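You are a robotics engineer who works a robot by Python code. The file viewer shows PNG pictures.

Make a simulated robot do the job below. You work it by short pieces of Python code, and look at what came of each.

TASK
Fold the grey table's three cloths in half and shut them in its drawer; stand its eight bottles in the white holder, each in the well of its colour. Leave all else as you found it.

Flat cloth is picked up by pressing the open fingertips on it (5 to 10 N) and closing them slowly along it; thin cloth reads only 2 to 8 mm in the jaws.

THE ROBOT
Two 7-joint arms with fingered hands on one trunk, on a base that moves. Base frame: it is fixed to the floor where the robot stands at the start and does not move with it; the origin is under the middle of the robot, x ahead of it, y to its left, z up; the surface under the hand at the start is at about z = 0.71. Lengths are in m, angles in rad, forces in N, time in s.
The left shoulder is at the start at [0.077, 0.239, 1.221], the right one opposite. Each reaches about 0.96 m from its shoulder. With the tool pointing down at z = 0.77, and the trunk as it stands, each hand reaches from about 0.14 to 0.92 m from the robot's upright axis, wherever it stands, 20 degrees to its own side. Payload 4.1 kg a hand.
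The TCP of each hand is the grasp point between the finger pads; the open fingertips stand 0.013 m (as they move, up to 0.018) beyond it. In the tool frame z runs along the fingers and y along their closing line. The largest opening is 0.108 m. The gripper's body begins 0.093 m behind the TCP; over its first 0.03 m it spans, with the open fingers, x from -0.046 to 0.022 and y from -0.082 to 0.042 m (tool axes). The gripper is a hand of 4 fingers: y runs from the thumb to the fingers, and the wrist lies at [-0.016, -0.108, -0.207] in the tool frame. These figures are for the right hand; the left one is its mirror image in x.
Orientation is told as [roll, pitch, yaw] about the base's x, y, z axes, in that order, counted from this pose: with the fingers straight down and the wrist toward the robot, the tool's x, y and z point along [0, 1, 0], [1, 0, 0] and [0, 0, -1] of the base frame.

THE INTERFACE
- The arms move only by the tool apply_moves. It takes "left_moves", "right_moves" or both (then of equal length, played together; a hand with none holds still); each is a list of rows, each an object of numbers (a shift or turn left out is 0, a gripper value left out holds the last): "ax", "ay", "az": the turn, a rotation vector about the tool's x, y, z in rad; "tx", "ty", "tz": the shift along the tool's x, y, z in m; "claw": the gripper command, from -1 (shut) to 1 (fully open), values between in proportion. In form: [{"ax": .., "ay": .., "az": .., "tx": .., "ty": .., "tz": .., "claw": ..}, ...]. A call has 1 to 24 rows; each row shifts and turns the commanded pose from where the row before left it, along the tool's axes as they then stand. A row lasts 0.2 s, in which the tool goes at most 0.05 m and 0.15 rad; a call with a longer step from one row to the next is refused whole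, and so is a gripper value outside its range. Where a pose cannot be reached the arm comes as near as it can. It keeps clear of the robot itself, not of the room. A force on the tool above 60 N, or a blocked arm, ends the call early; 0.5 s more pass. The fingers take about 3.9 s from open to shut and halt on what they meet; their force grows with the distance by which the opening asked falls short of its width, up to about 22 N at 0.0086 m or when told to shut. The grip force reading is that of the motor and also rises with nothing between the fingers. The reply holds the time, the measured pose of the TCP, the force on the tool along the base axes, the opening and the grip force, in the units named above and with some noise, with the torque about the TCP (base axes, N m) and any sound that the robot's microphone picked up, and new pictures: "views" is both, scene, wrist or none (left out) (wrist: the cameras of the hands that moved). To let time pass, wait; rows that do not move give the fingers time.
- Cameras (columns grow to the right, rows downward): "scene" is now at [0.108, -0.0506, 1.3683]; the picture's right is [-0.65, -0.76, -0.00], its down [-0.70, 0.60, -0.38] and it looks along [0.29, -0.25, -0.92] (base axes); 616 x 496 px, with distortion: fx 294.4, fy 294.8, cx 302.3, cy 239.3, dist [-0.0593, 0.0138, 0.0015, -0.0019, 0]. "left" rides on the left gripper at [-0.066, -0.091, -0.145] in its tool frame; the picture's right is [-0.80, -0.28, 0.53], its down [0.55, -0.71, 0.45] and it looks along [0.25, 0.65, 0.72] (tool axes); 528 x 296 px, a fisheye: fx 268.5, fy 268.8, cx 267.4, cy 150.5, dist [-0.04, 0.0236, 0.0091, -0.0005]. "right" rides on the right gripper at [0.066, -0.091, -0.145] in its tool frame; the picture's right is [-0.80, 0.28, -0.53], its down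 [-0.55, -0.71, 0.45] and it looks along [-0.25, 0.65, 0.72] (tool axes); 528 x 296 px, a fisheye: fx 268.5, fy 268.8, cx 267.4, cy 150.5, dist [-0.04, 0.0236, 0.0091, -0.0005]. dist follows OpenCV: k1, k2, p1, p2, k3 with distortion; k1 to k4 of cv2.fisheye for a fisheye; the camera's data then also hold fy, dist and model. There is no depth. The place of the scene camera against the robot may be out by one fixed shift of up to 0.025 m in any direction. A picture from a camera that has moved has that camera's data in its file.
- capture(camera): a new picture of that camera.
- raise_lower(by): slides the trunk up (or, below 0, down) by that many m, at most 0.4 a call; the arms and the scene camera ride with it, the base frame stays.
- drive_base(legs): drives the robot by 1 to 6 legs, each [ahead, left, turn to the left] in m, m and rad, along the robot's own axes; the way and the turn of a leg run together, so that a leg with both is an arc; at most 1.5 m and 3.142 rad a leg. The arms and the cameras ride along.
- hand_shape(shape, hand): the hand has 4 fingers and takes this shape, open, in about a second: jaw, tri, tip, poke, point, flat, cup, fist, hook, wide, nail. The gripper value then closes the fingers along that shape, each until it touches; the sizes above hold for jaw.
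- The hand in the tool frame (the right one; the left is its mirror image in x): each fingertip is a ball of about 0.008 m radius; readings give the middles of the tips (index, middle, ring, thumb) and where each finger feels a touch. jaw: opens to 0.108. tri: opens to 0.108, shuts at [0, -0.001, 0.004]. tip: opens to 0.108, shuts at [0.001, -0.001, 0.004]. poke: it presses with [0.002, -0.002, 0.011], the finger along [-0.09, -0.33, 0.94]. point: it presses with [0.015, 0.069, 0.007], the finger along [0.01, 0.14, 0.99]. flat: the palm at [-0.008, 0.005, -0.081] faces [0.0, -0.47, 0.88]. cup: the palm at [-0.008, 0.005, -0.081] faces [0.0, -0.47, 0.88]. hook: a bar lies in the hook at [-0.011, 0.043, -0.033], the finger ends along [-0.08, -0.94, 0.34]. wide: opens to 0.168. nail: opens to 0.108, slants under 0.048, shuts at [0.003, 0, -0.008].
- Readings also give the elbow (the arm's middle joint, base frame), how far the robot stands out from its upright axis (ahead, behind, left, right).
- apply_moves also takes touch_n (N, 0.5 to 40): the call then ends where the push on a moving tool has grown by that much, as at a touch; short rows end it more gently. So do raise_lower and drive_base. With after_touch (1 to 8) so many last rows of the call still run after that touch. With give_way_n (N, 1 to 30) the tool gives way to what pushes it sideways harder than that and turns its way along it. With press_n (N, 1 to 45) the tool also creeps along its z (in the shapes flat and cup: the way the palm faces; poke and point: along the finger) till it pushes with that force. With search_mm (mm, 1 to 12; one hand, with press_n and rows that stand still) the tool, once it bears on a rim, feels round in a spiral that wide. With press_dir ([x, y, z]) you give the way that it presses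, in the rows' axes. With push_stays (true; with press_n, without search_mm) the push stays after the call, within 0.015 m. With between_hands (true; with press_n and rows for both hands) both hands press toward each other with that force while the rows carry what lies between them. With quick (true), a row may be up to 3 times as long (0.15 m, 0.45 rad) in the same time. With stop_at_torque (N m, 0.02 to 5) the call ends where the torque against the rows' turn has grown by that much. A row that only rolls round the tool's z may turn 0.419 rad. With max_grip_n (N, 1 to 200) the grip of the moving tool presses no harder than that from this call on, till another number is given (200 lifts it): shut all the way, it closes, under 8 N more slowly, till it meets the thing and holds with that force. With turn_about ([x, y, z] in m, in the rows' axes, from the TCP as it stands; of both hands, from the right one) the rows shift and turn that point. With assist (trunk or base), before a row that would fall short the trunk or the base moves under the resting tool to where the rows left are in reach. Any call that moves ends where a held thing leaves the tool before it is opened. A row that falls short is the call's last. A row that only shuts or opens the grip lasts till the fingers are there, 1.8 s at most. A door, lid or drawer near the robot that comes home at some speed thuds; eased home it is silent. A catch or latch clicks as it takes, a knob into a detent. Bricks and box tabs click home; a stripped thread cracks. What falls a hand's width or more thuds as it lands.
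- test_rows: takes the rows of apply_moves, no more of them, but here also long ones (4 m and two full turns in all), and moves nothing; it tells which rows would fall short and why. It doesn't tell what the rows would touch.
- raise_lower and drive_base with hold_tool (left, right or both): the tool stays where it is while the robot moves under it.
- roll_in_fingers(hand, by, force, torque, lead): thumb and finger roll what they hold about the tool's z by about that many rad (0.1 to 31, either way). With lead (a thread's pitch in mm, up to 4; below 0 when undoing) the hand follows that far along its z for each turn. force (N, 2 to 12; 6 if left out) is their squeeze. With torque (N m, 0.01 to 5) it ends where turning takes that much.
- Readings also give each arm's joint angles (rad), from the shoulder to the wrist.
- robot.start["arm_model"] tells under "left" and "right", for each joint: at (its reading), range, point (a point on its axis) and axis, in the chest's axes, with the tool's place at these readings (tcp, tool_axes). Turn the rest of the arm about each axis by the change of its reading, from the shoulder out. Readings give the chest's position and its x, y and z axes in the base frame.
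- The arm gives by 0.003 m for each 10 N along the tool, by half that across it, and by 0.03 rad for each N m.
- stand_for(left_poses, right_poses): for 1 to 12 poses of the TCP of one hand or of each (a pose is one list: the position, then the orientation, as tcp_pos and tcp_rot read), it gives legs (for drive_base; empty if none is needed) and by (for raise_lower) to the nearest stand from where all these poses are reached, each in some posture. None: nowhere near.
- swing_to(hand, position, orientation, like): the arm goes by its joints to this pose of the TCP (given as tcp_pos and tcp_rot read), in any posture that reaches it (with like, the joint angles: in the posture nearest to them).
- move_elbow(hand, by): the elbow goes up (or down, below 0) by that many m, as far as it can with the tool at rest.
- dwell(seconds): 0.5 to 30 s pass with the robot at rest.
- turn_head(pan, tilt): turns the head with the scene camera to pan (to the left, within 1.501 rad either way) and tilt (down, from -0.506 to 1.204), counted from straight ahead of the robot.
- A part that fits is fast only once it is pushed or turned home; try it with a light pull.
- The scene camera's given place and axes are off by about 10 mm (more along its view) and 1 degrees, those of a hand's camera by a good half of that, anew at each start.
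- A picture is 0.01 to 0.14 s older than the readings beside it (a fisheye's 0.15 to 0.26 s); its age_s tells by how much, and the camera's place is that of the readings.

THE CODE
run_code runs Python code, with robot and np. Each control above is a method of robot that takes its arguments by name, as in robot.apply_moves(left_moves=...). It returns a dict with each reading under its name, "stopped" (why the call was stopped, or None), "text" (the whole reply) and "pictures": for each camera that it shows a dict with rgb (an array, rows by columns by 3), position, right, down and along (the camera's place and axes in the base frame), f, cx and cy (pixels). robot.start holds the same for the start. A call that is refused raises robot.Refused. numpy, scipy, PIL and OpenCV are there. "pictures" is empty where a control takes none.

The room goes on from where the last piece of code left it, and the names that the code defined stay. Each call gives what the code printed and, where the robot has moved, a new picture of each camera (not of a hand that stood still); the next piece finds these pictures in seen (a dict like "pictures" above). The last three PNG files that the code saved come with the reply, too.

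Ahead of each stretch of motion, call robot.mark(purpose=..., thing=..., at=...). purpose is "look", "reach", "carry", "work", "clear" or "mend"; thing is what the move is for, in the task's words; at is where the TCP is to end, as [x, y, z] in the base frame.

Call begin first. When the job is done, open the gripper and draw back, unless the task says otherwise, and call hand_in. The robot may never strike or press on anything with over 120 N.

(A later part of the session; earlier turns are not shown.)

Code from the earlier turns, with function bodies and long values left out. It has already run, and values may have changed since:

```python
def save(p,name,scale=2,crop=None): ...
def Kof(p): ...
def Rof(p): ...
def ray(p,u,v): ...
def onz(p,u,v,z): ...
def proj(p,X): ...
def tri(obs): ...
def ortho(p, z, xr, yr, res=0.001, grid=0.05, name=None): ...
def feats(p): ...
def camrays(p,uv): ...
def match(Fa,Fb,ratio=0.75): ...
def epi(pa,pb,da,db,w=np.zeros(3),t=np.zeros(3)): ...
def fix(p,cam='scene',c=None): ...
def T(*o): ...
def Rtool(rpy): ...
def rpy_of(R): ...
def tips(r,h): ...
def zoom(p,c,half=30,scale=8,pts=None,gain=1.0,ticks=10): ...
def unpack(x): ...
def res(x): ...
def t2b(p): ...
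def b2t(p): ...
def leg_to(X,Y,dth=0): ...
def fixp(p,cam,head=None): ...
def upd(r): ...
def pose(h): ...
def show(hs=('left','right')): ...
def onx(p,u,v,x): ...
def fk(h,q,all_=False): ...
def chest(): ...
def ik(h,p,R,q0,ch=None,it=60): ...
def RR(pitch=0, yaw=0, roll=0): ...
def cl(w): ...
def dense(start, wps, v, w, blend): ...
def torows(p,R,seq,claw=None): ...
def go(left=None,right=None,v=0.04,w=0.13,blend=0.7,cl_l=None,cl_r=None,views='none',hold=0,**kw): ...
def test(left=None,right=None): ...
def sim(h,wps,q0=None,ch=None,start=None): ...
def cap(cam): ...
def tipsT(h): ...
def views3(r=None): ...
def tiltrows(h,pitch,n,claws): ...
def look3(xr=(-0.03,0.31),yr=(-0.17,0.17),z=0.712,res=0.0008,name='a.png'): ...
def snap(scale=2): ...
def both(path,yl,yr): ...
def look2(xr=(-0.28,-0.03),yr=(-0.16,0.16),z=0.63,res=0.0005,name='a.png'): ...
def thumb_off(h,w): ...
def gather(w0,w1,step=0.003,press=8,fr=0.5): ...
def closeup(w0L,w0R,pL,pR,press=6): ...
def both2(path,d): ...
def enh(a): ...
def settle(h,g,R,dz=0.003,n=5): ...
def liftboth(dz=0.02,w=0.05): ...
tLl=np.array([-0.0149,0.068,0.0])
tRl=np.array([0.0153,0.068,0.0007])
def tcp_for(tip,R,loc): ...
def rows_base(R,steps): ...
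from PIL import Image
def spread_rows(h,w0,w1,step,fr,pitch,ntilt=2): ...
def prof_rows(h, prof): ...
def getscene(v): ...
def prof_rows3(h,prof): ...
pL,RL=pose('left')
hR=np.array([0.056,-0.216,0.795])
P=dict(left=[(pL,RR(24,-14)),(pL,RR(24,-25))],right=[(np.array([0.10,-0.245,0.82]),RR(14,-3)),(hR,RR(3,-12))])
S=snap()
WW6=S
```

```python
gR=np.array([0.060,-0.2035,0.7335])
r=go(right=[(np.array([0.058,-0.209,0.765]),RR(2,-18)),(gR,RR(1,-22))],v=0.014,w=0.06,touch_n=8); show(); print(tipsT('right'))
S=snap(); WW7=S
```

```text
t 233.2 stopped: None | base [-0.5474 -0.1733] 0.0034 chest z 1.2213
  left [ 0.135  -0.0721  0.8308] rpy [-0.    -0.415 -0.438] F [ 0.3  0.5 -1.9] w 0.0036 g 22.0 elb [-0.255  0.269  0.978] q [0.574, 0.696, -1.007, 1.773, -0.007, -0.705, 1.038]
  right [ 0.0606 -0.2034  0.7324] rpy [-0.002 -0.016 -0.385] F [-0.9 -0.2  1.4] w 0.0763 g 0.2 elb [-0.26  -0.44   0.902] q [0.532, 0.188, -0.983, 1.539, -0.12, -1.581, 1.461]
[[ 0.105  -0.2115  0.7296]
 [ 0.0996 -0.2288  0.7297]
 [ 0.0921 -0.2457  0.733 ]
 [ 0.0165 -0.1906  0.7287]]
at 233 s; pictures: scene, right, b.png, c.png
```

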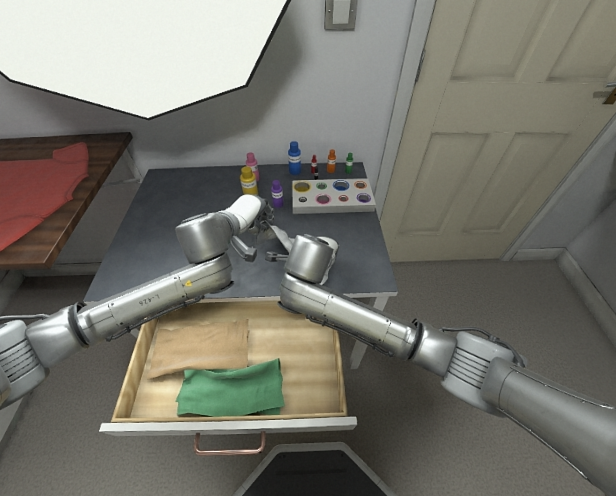

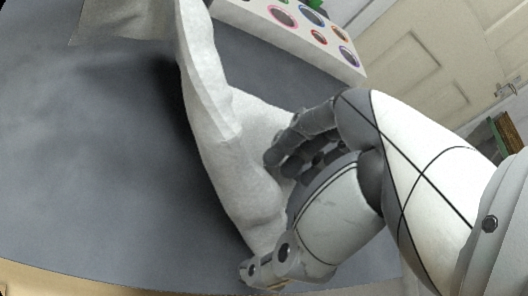

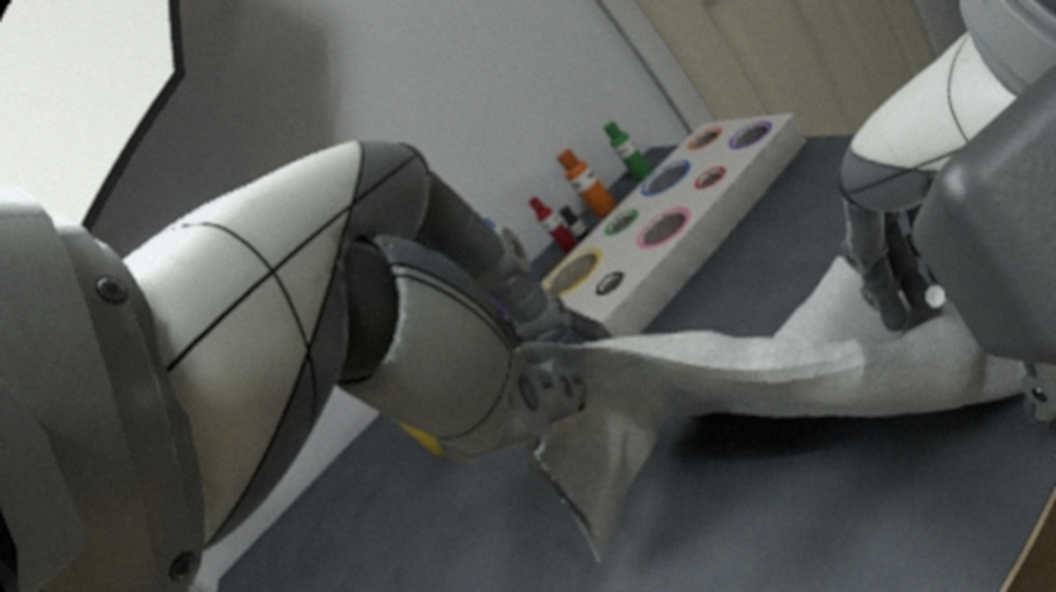

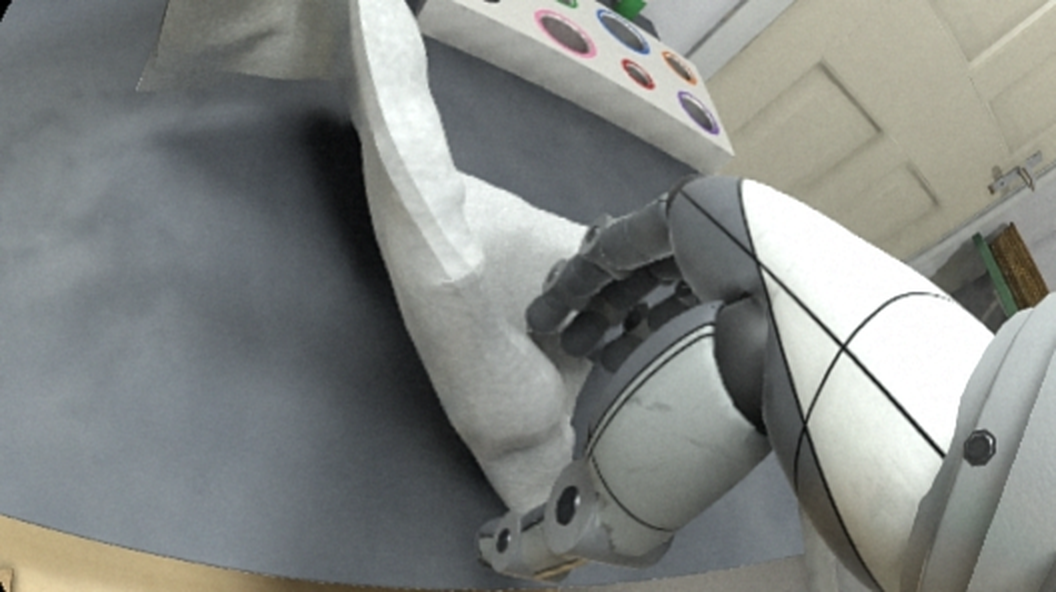

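```python
Image.fromarray(enh(zoom(S['right'],(250,195),(60,75),7))).save('a.png')
print(tri([(WW6['right'],193,228),(WW7['right'],247,223),(WW6['left'],486,197)]))
print(tri([(WW6['right'],220,224),(WW7['right'],279,212),(WW6['left'],489,164)]))
print(tri([(WW6['right'],174,162),(WW7['right'],223,142),(WW6['left'],431,182)]))
print(tri([(WW6['right'],189,155),(WW7['right'],241,132),(WW6['left'],427,169)]))
```

```text
(array([ 0.0494, -0.1888,  0.7267]), [array([0.3, 0.1]), array([-3. , -1.2]), array([ 1.4, -1.7])])
(array([ 0.0532, -0.2046,  0.7465]), [array([-0.1, -0.1]), array([ 1.1, -0.7]), array([0.2, 0.9])])
(array([ 0.0724, -0.1502,  0.779 ]), [array([ 0.3, -0.8]), array([ 1.5, -2.9]), array([2.1, 2. ])])
(array([ 0.0816, -0.1592,  0.7799]), [array([0.4, 0.1]), array([ 0.6, -3.9]), array([2.1, 1.7])])
at 233 s; pictures: a.png
```

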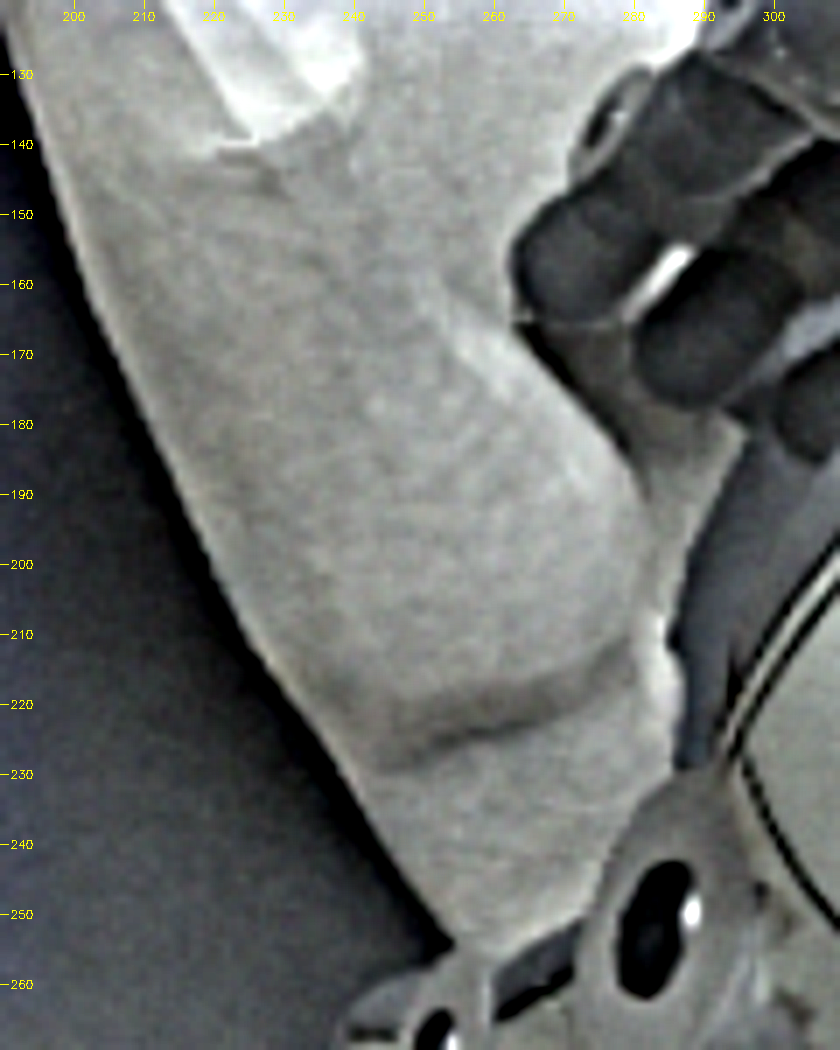

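```python
p,R=pose('right'); tgt=np.array([0.0595,-0.200,0.729])
ws=list(np.arange(0.071,0.010,-0.005)); n=len(ws)
seq=[(p+(tgt-p)*min(1,(i+1)/6),RR(1,-22)) for i in range(n+1)]
r=upd(robot.apply_moves(right_moves=torows(p,R,seq,[cl(w) for w in ws]+[-1.0])+[dict(claw=-1.0)])); show(); print(tipsT('right'))
print([l for l in r['text'].split('\n') if 'touch' in l or 'feel' in l])
S=snap(); WW8=S
```

```text
t 238.6 stopped: None | base [-0.5474 -0.1733] 0.0034 chest z 1.2213
  left [ 0.1349 -0.0721  0.8309] rpy [-0.    -0.415 -0.438] F [ 0.2  0.5 -2. ] w 0.0036 g 22.1 elb [-0.255  0.269  0.978] q [0.574, 0.696, -1.007, 1.773, -0.007, -0.703, 1.038]
  right [ 0.0588 -0.1996  0.7292] rpy [ 0.003 -0.019 -0.383] F [ 4.8 -5.2  1.3] w 0.0095 g 21.9 elb [-0.262 -0.438  0.9  ] q [0.527, 0.182, -0.988, 1.532, -0.129, -1.573, 1.47]
[[ 0.0717 -0.1956  0.7271]
 [ 0.065  -0.2131  0.7262]
 [ 0.0567 -0.228   0.7296]
 [ 0.0569 -0.1964  0.7295]]
[]
at 239 s; pictures: scene, right, b.png, c.png
```

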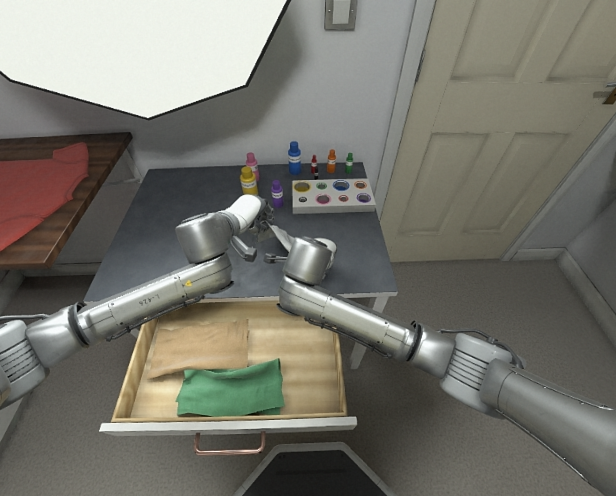

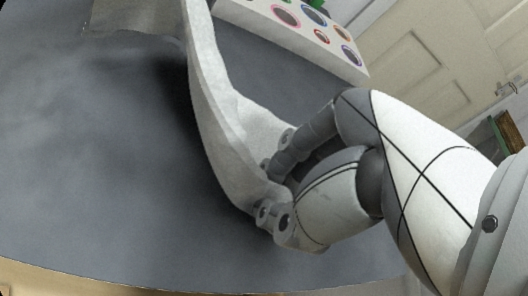

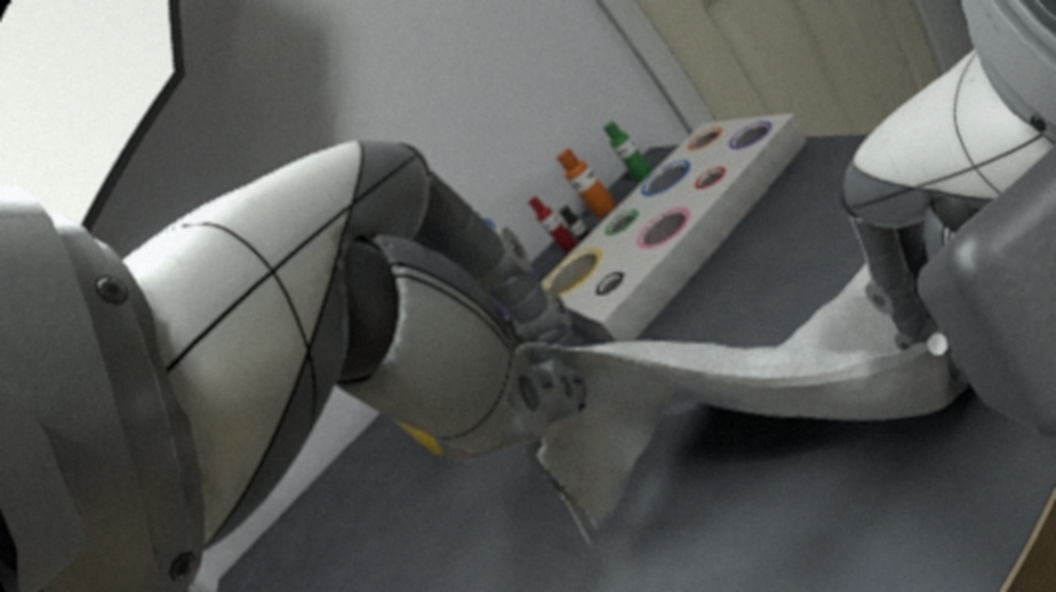

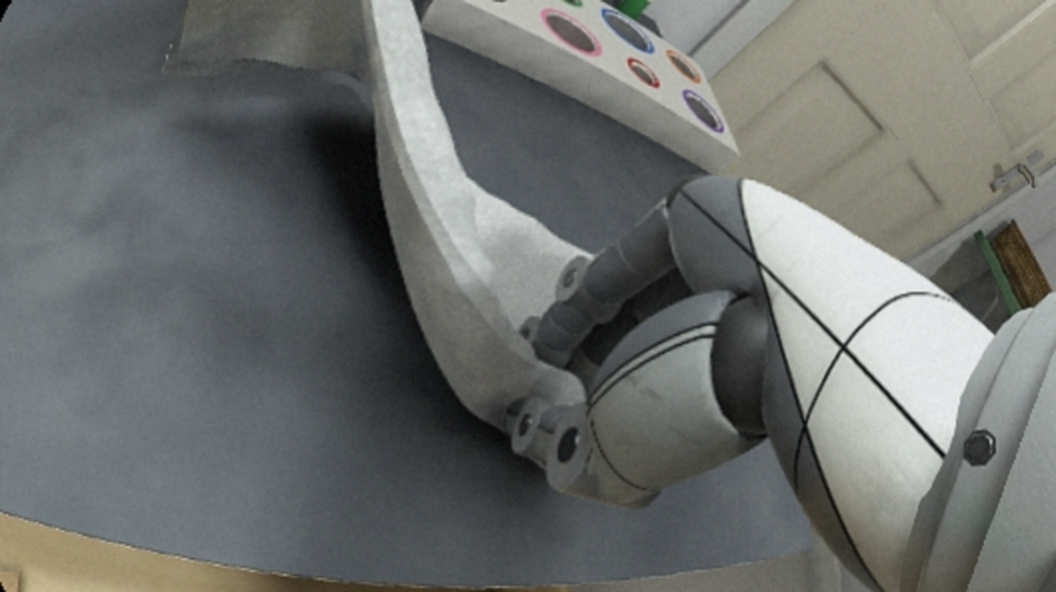

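```python
def camT(h,p,R): return p+R@np.array([0.066 if h=='right' else -0.066,-0.091,-0.145])
P=dict(left=[(np.array([0.127,-0.052,0.831]),RR(24,-22)),(np.array([0.112,-0.022,0.83]),RR(24,-10)),(np.array([0.10,-0.009,0.828]),RR(24,0))],
       right=[(np.array([0.066,-0.199,0.762]),RR(6,-16)),(np.array([0.085,-0.193,0.808]),RR(17,-5)),(np.array([0.10,-0.186,0.828]),RR(24,0))])
D=dense({h:pose(h) for h in P},P,0.013,0.07,0.7)
for (pl_,Rl),(pr_,Rr) in zip(D['left'],D['right']):
    print('%.3f %.3f'%(np.linalg.norm(pl_-pr_),np.linalg.norm(camT('left',pl_,Rl)-camT('right',pr_,Rr))),end=' | ')
print(); test(**P)
robot.mark(purpose='carry',thing='white cloth',at=list(t2b(np.array([-0.112,-0.186,0.653]))))
r=go(**P,v=0.013,w=0.07); show()
S=snap(); WW9=S
```

```text
0.179 0.064 | 0.177 0.061 | 0.175 0.058 | 0.173 0.055 | 0.172 0.053 | 0.171 0.052 | 0.172 0.052 | 0.173 0.052 | 0.174 0.050 | 0.175 0.047 | 0.177 0.046 | 0.177 0.045 | 
every row is in reach
left fingertips at the last pose, as now bent (base frame): [[0.317, -0.245, 0.829], [0.318, -0.226, 0.829], [0.319, -0.209, 0.83], [0.305, -0.235, 0.827]]
right fingertips at the last pose, as now bent (base frame): [[0.268, -0.397, 0.829], [0.261, -0.415, 0.83], [0.252, -0.43, 0.831], [0.253, -0.4, 0.827]]
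t 241.9 stopped: None | base [-0.5474 -0.1733] 0.0034 chest z 1.2212
  left [ 0.0997 -0.0097  0.8282] rpy [-0.003 -0.424  0.004] F [ 2.2 -0.3 -0.2] w 0.0036 g 22.3 elb [-0.311  0.253  0.929] q [0.389, 0.611, -0.881, 1.887, -0.298, -1.11, 1.237]
  right [ 0.1005 -0.1861  0.8285] rpy [-0.002 -0.422  0.004] F [ 0.5 -0.7 -0.6] w 0.0037 g 22.3 elb [-0.237 -0.499  0.928] q [0.597, 0.361, -1.114, 1.721, -0.351, -1.319, 1.374]
at 242 s; pictures: scene, right, left, b.png, c.png
```

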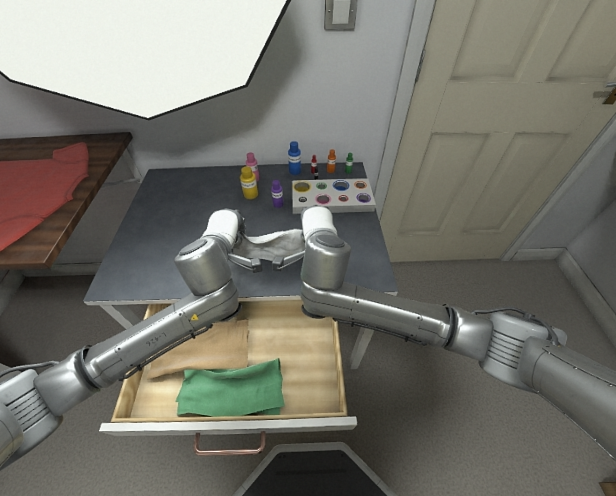

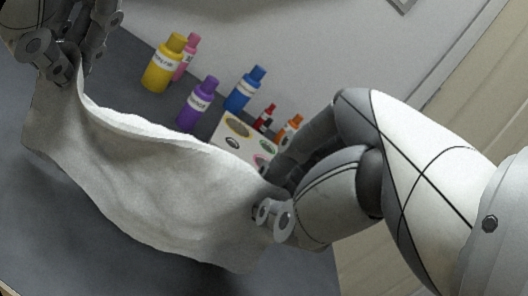

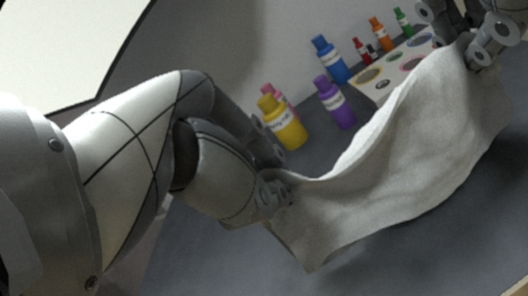

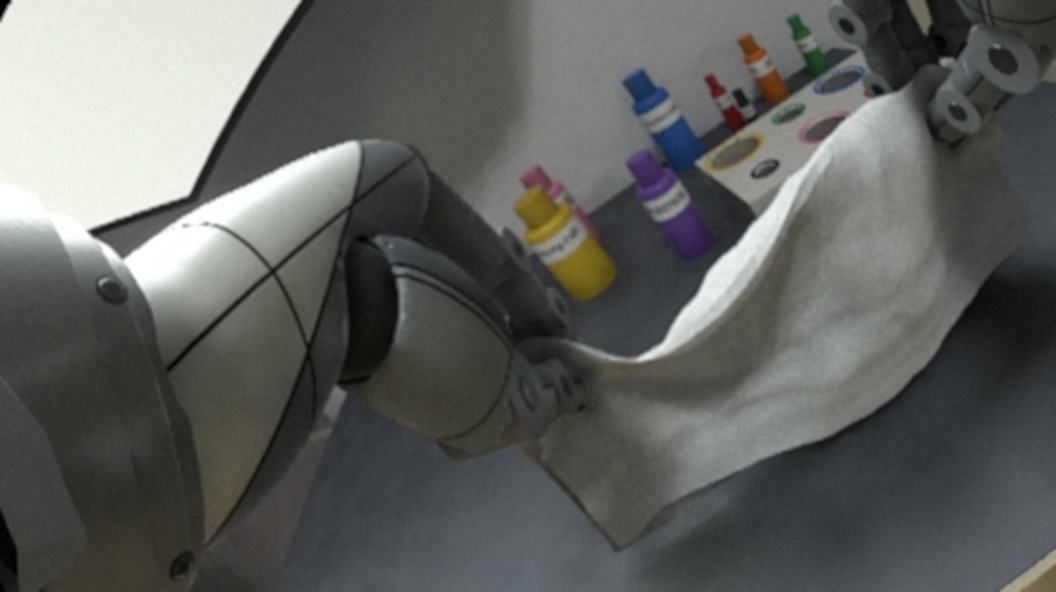

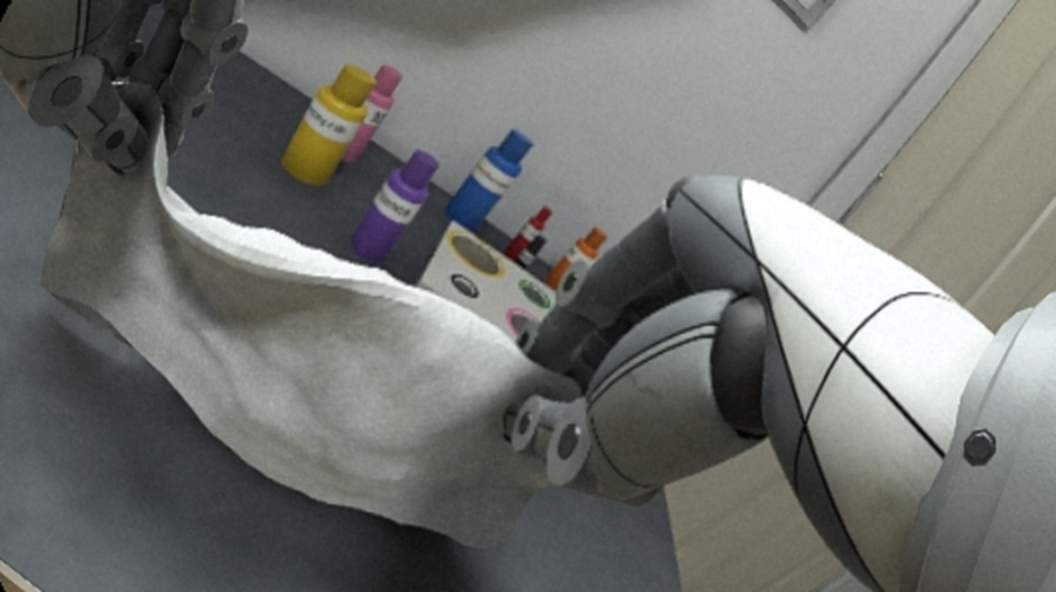

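```python
print(tri([(S['left'],618/2,550/2),(S['right'],42/2,285/2)]))
print(tri([(S['left'],1022/2,238/2),(S['right'],497/2,545/2)]))
print(tipsT('left'),tipsT('right'))
Image.fromarray(enh(zoom(S['left'],(390,160),(138,135),4,gain=1.3))).save('a.png')
Image.fromarray(enh(zoom(S['right'],(160,165),(160,130),4,gain=1.3))).save('b.png')
Image.fromarray(enh(zoom(S['scene'],(272,245),(50,35),10))).save('c.png')
```

```text
(array([0.1   , 0.0232, 0.7288]), [array([-0.4, -0.7]), array([-0.5,  0.7])])
(array([ 0.1332, -0.244 ,  0.7152]), [array([-0.6, -0.7]), array([-0.3,  0.8])])
[[ 0.114  -0.0182  0.8292]
 [ 0.1092 -0.0004  0.8291]
 [ 0.1046  0.0172  0.8306]
 [ 0.0989 -0.0124  0.827 ]] [[ 0.1115 -0.1773  0.8281]
 [ 0.109  -0.1965  0.8287]
 [ 0.1042 -0.2133  0.8303]
 [ 0.0979 -0.1844  0.8261]]
at 242 s; pictures: a.png, b.png, c.png
```

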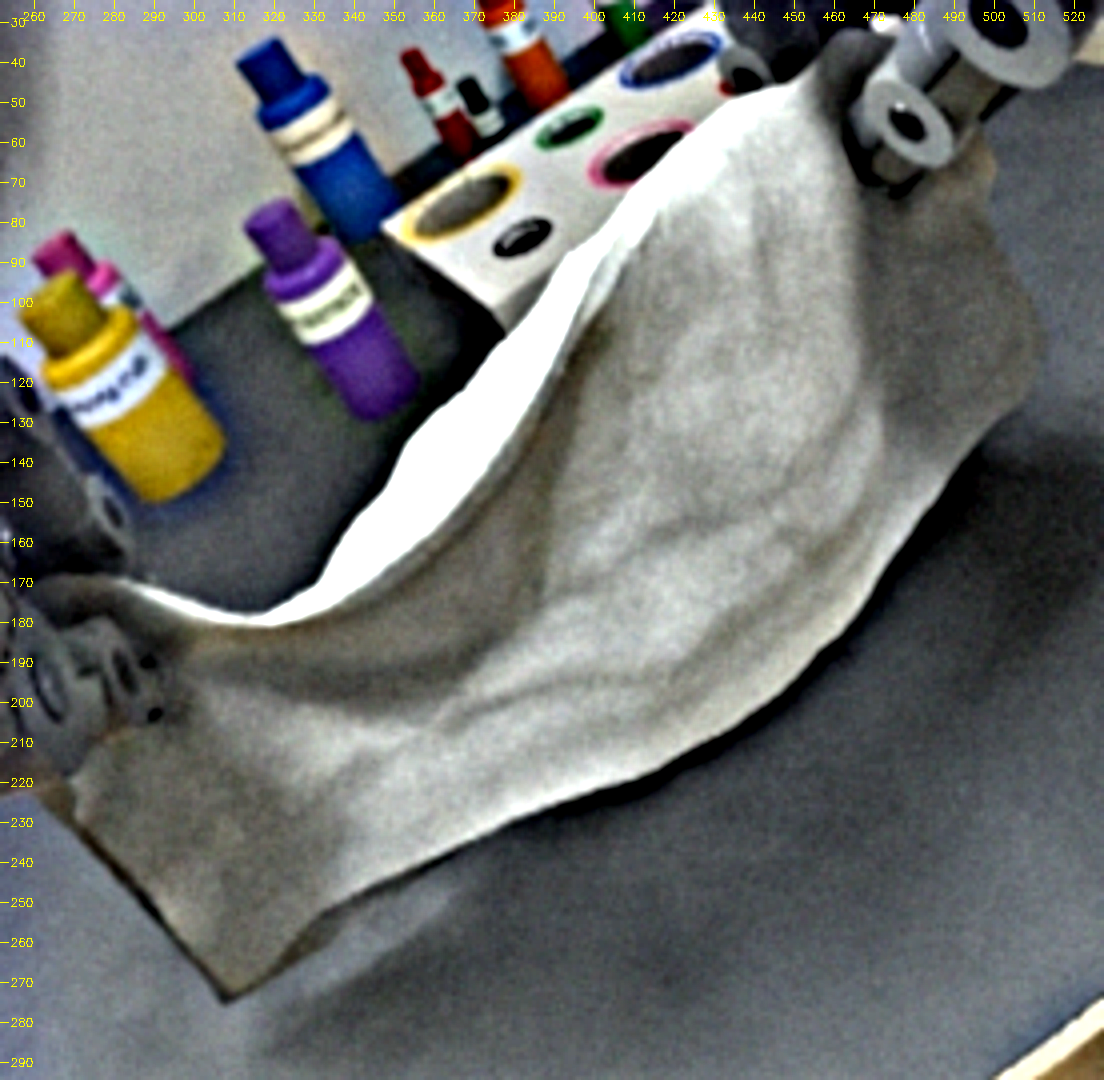

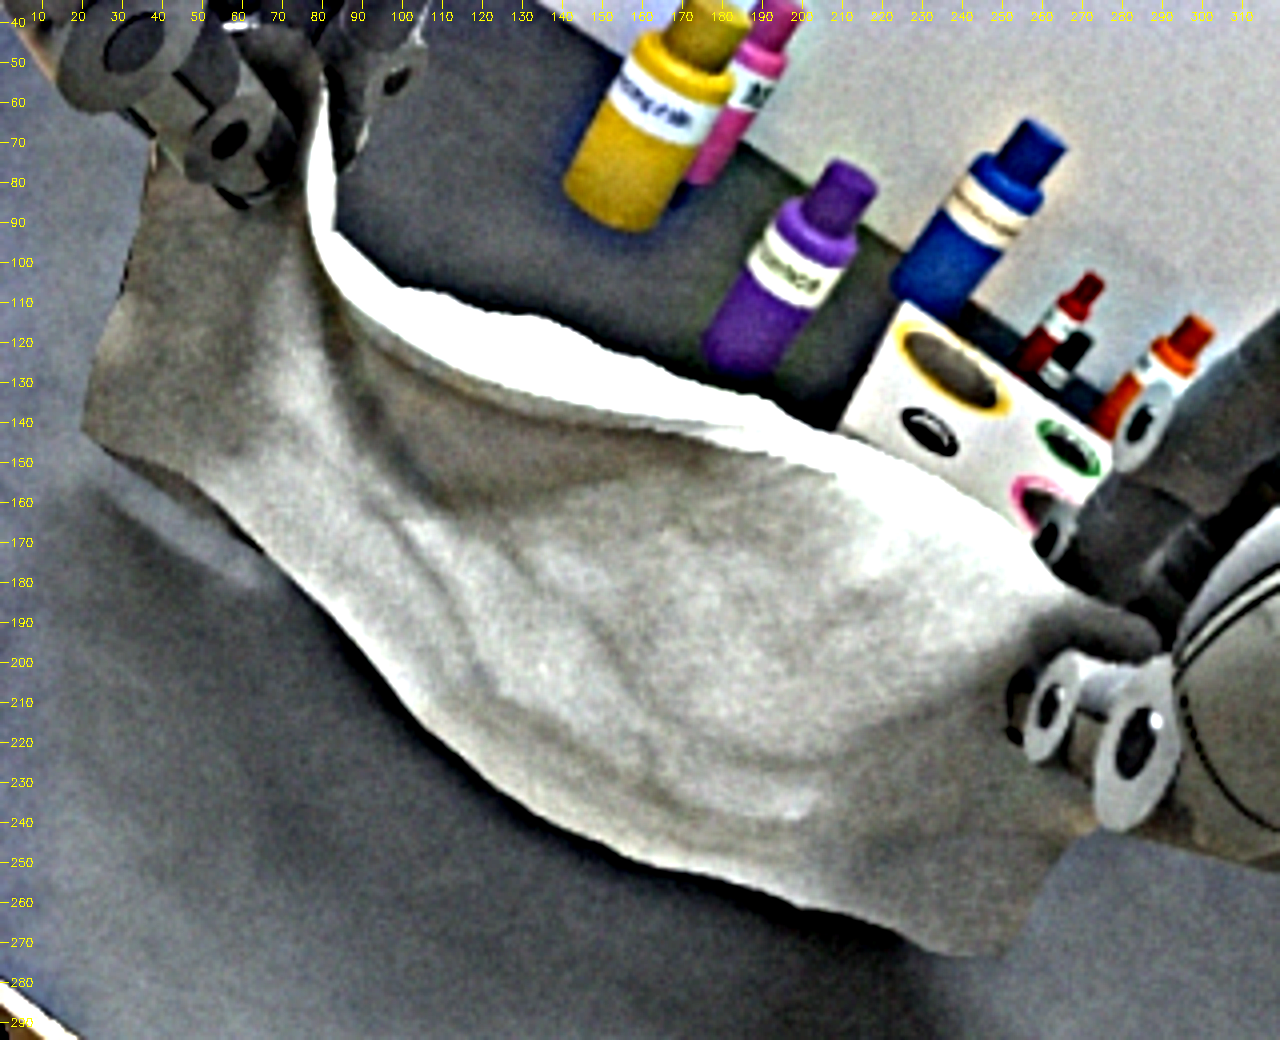

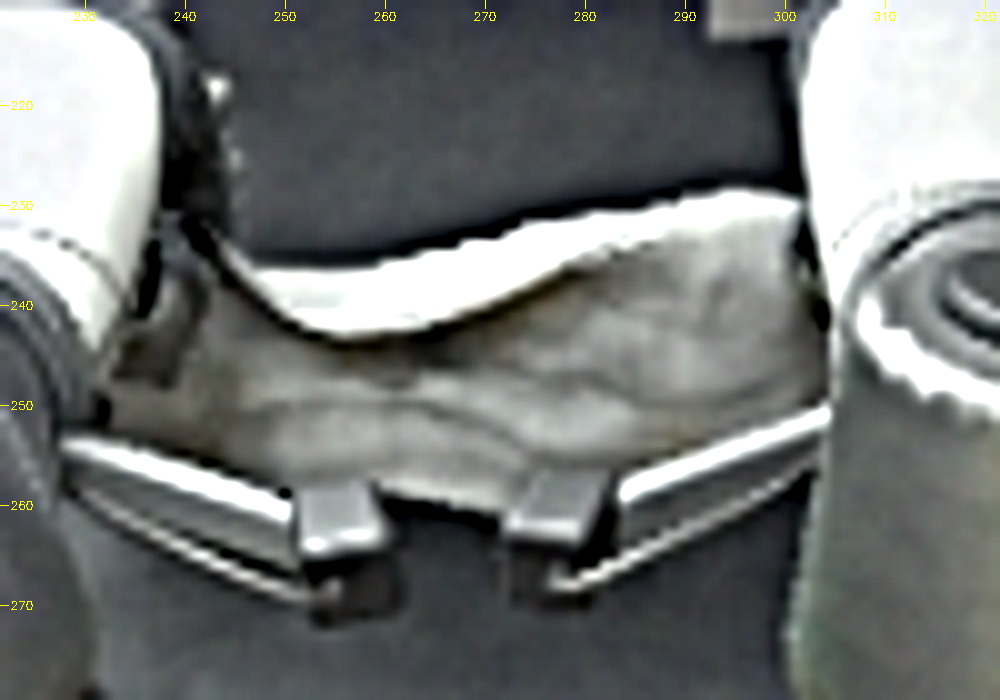

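```python
path=[(0.078,-0.093,0.788,25),(0.045,-0.088,0.761,25),(0.0,-0.087,0.745,25),(-0.045,-0.087,0.728,25),(-0.078,-0.087,0.70,23),(-0.095,-0.087,0.672,19),(-0.110,-0.087,0.655,16)]
P=both2(path,0.0915); test(**P)
r=go(**P,v=[0.016,0.018,0.018,0.016,0.014,0.012,0.009],w=0.07); show()
S=snap(); WW10=S
Image.fromarray(np.hstack([ortho(S[k],0.627,(-0.18,0.08),(-0.26,0.08),0.0006) for k in('left','right')])).save('a.png')
```

```text
every row is in reach
left fingertips at the last pose, as now bent (base frame): [[0.121, -0.168, 0.654], [0.122, -0.15, 0.655], [0.123, -0.133, 0.657], [0.109, -0.158, 0.654]]
right fingertips at the last pose, as now bent (base frame): [[0.068, -0.326, 0.654], [0.06, -0.344, 0.654], [0.051, -0.359, 0.656], [0.053, -0.329, 0.653]]
t 247.4 stopped: None | base [-0.5474 -0.1733] 0.0034 chest z 1.2207
  left [-0.1104  0.0057  0.655 ] rpy [-0.002 -0.281  0.001] F [ 1.3 -0.9  0.5] w 0.0036 g 21.8 elb [-0.485  0.27   0.896] q [-0.063, 0.632, -1.002, 1.852, -0.7, -0.946, 1.471]
  right [-0.1105 -0.178   0.6555] rpy [-0.    -0.283 -0.005] F [ 1.  -1.5  0.6] w 0.0039 g 21.5 elb [-0.382 -0.508  0.861] q [0.222, 0.339, -1.36, 1.682, -0.667, -1.316, 1.602]
at 247 s; pictures: scene, right, left, b.png, c.png, a.png
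```

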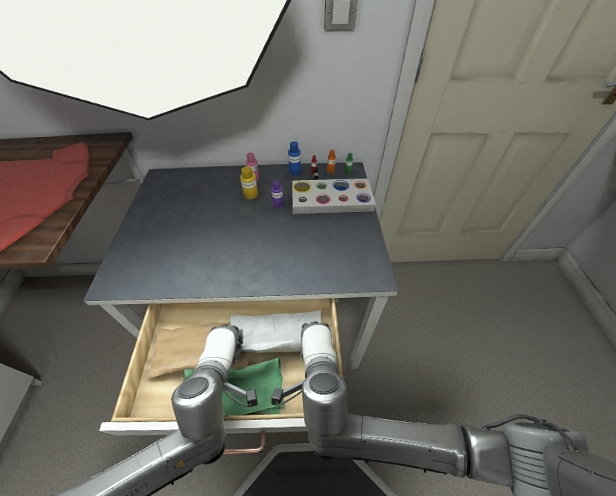

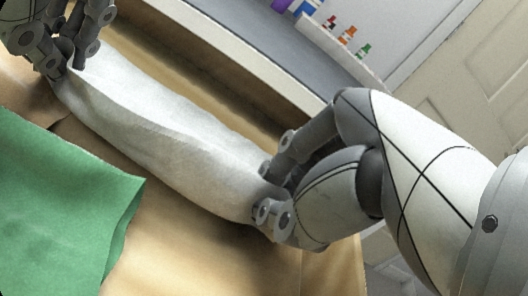

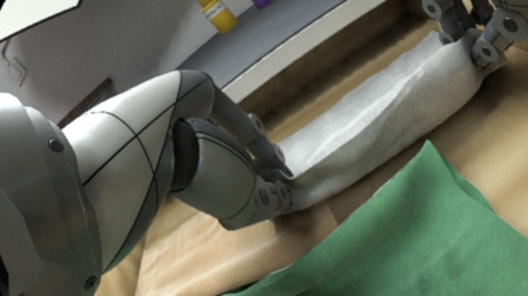

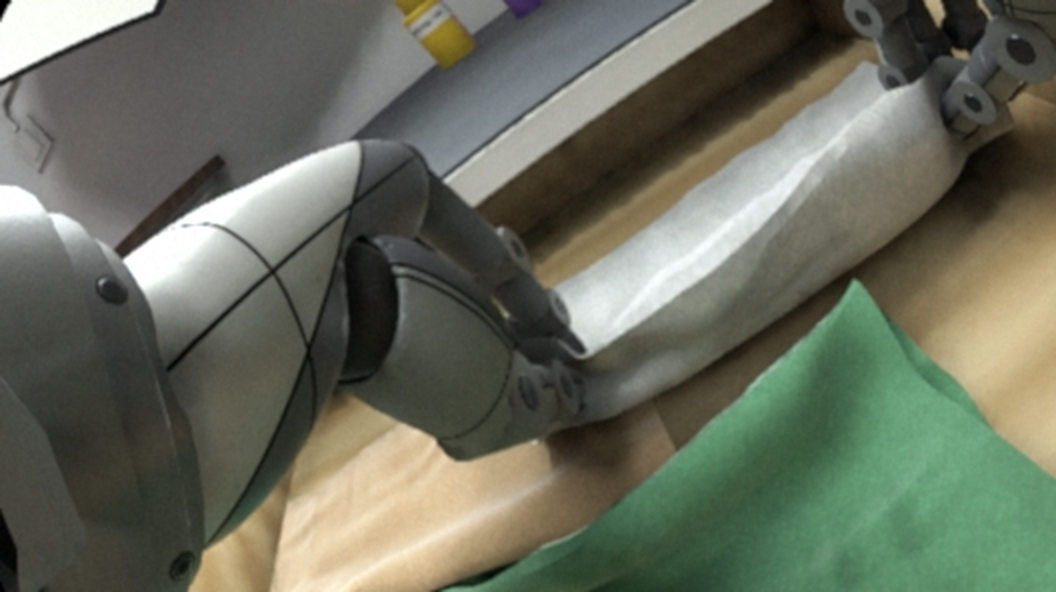

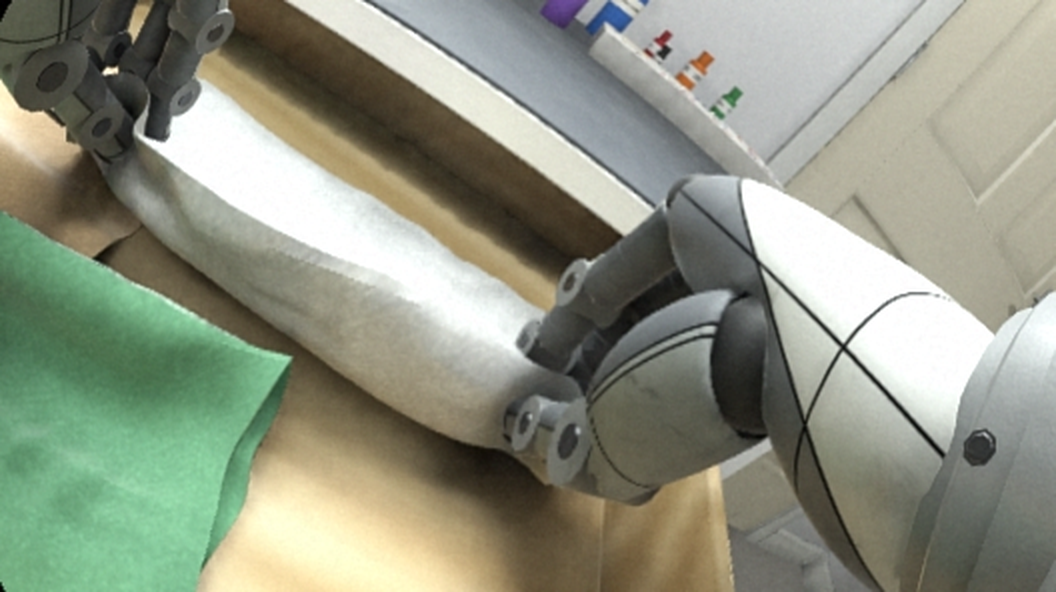

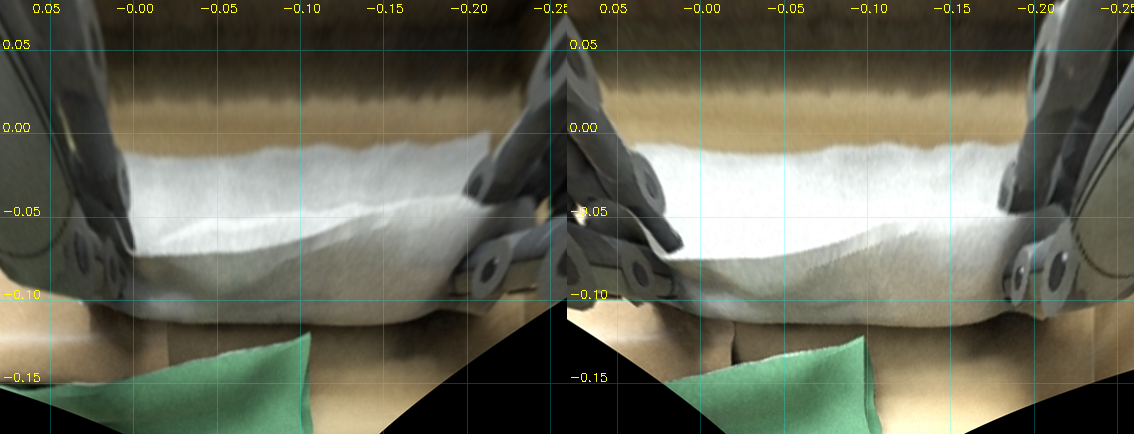

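```python
robot.mark(purpose='clear',thing='white cloth',at=list(t2b(np.array([-0.15,-0.178,0.75]))))
def two_rows(prof,yl,yr):
    out={}
    for h,y in(('left',yl),('right',yr)):
        p,R=pose(h); out[h+'_moves']=torows(p,R,[(np.array([x,y,z]),RR(pt)) for x,z,pt,w in prof],[cl(w) for x,z,pt,w in prof])
    return out
prof=[(-0.113,0.655,15,0.012),(-0.116,0.656,14,0.018),(-0.119,0.657,12,0.024),(-0.122,0.658,10,0.024),(-0.127,0.658,9,0.024),(-0.133,0.659,8,0.024),(-0.140,0.661,7,0.024),(-0.147,0.664,6,0.024),(-0.153,0.669,6,0.024),(-0.157,0.677,6,0.024),(-0.159,0.69,6,0.028),(-0.159,0.707,6,0.03),(-0.157,0.725,6,0.03),(-0.155,0.738,6,0.03),(-0.154,0.744,6,0.03)]
r=upd(robot.apply_moves(**two_rows(prof,0.005,-0.178))); show()
S=snap(); WW11=S
Image.fromarray(np.hstack([ortho(S[k],0.627,(-0.20,0.06),(-0.26,0.08),0.0006) for k in('left','right')])).save('a.png')
```

```text
t 250.9 stopped: None | base [-0.5474 -0.1733] 0.0034 chest z 1.2213
  left [-0.1534  0.0051  0.7447] rpy [ 0.003 -0.1   -0.001] F [ 0.   2.  -1.5] w 0.0298 g 0.1 elb [-0.473  0.295  0.914] q [-0.03, 0.714, -1.023, 2.267, -0.374, -1.325, 1.22]
  right [-0.1534 -0.1782  0.7442] rpy [ 0.007 -0.103  0.004] F [ 0.   0.3 -1.5] w 0.0291 g 0.0 elb [-0.381 -0.508  0.861] q [0.22, 0.337, -1.312, 2.058, -0.447, -1.621, 1.344]
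at 251 s; pictures: scene, right, left, b.png, c.png, a.png
```

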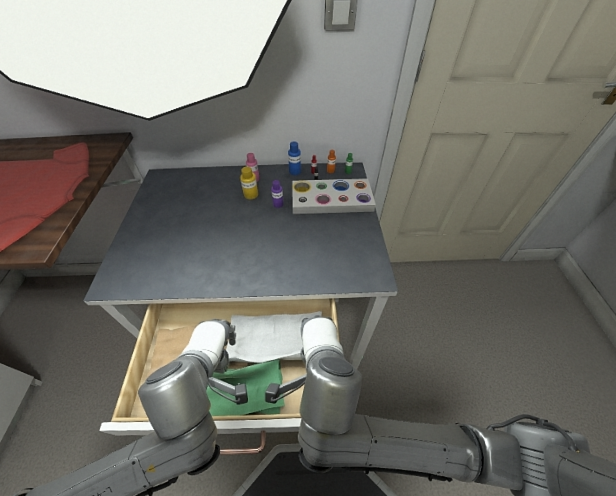

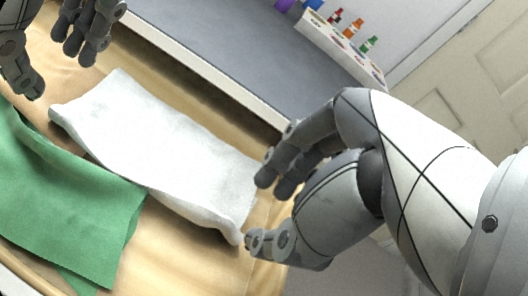

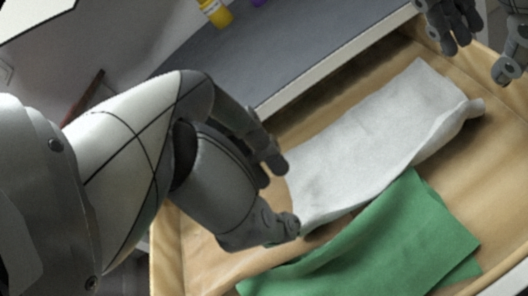

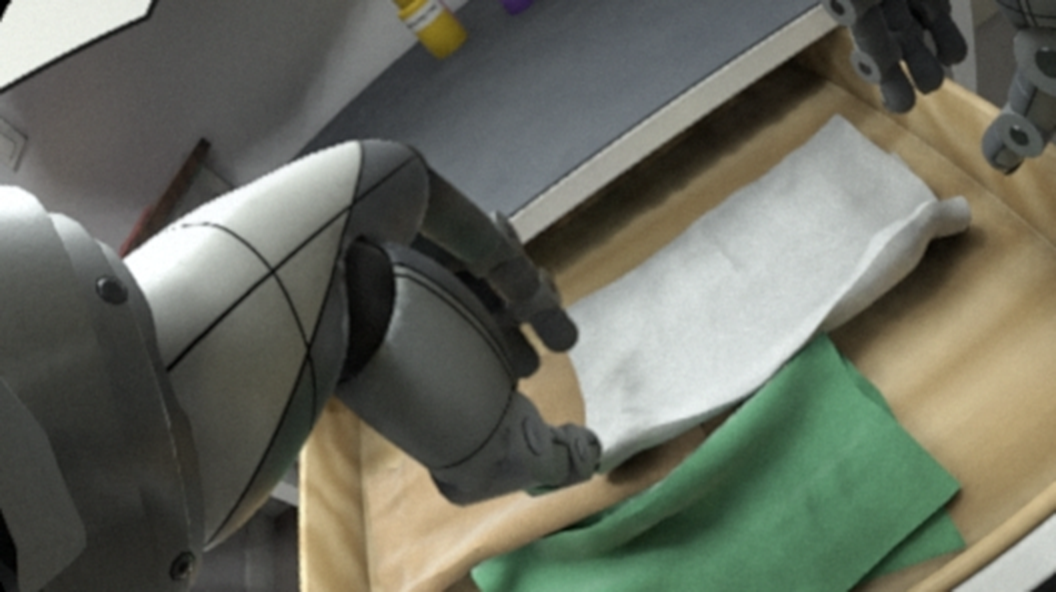

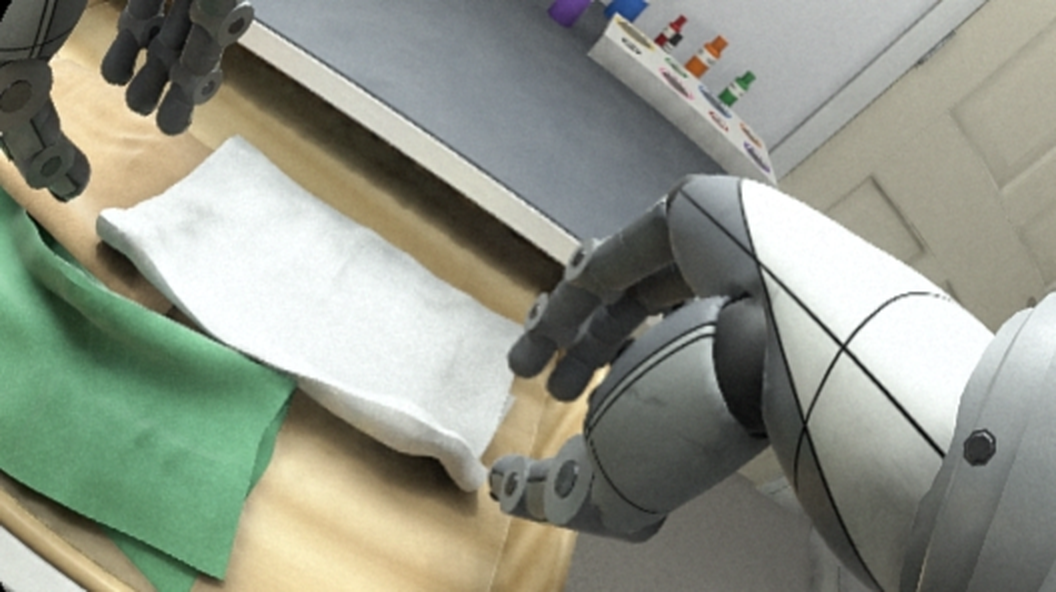

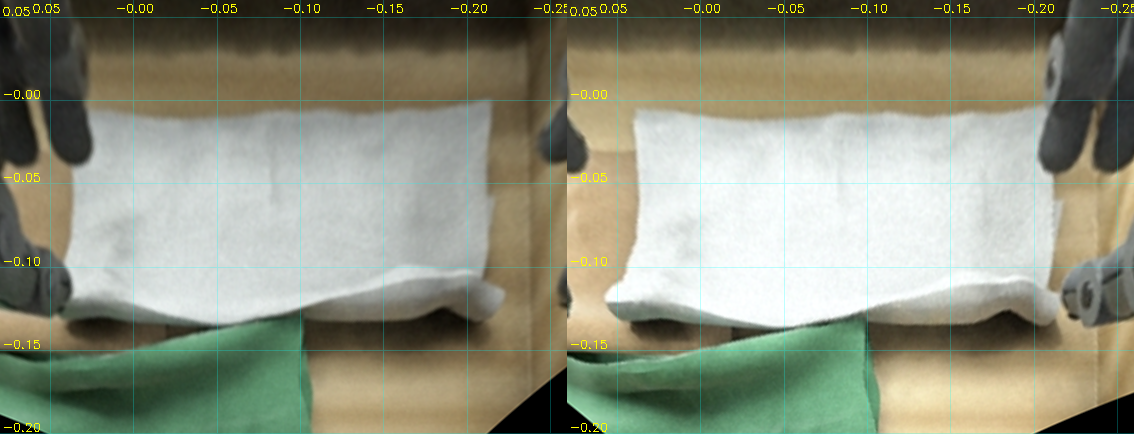

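```python
RqL=RR(2,-10); RqR=RR(2,-2)
gL=tcp_for((-0.018,-0.031,0.637),RqL,tLl); gR=tcp_for((-0.014,-0.177,0.637),RqR,tRl)
mL=tcp_for((-0.032,-0.028,0.69),RqL,tLl); mR=tcp_for((-0.030,-0.175,0.69),RqR,tRl)
print(np.linalg.norm(camT('left',gL,RqL)-camT('right',gR,RqR)))
P=dict(left=[(mL,RqL),(gL,RqL)],right=[(mR,RqR),(gR,RqR)]); test(**P)
robot.mark(purpose='reach',thing='white cloth',at=list(t2b(gR)))
upd(robot.hand_shape(shape='point',hand='left')); upd(robot.hand_shape(shape='point',hand='right'))
r=go(**P,v=[0.025,0.012]); show(); print(tipsT('left')[0],tipsT('right')[0])
S=snap(); WW12=S
Image.fromarray(np.hstack([ortho(S[k],0.627,(-0.20,0.06),(-0.26,0.08),0.0006) for k in('left','right')])).save('a.png')
```

```text
0.06885407616070115
every row is in reach
left fingertips at the last pose, as now bent (base frame): [[0.15, -0.193, 0.631], [0.157, -0.176, 0.631], [0.166, -0.162, 0.635], [0.113, -0.164, 0.63]]
right fingertips at the last pose, as now bent (base frame): [[0.102, -0.351, 0.631], [0.096, -0.369, 0.631], [0.09, -0.385, 0.636], [0.055, -0.346, 0.631]]
t 256.7 stopped: None | base [-0.5474 -0.1733] 0.0034 chest z 1.2212
  left [-0.0824 -0.0046  0.6346] rpy [ 0.002 -0.037 -0.178] F [2.7 0.5 1.4] w 0.1037 g 0.1 elb [-0.414  0.277  0.907] q [0.124, 0.661, -1.044, 1.847, -0.202, -0.953, 1.147]
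  right [-0.0828 -0.19    0.6352] rpy [-0.003 -0.03  -0.034] F [ 0.8 -0.7  0.4] w 0.1037 g 0.0 elb [-0.357 -0.498  0.865] q [0.274, 0.312, -1.227, 1.67, -0.318, -1.318, 1.426]
[-0.0179 -0.0318  0.6375] [-0.0139 -0.1772  0.6366]
at 257 s; pictures: scene, right, left, b.png, c.png, a.png
```

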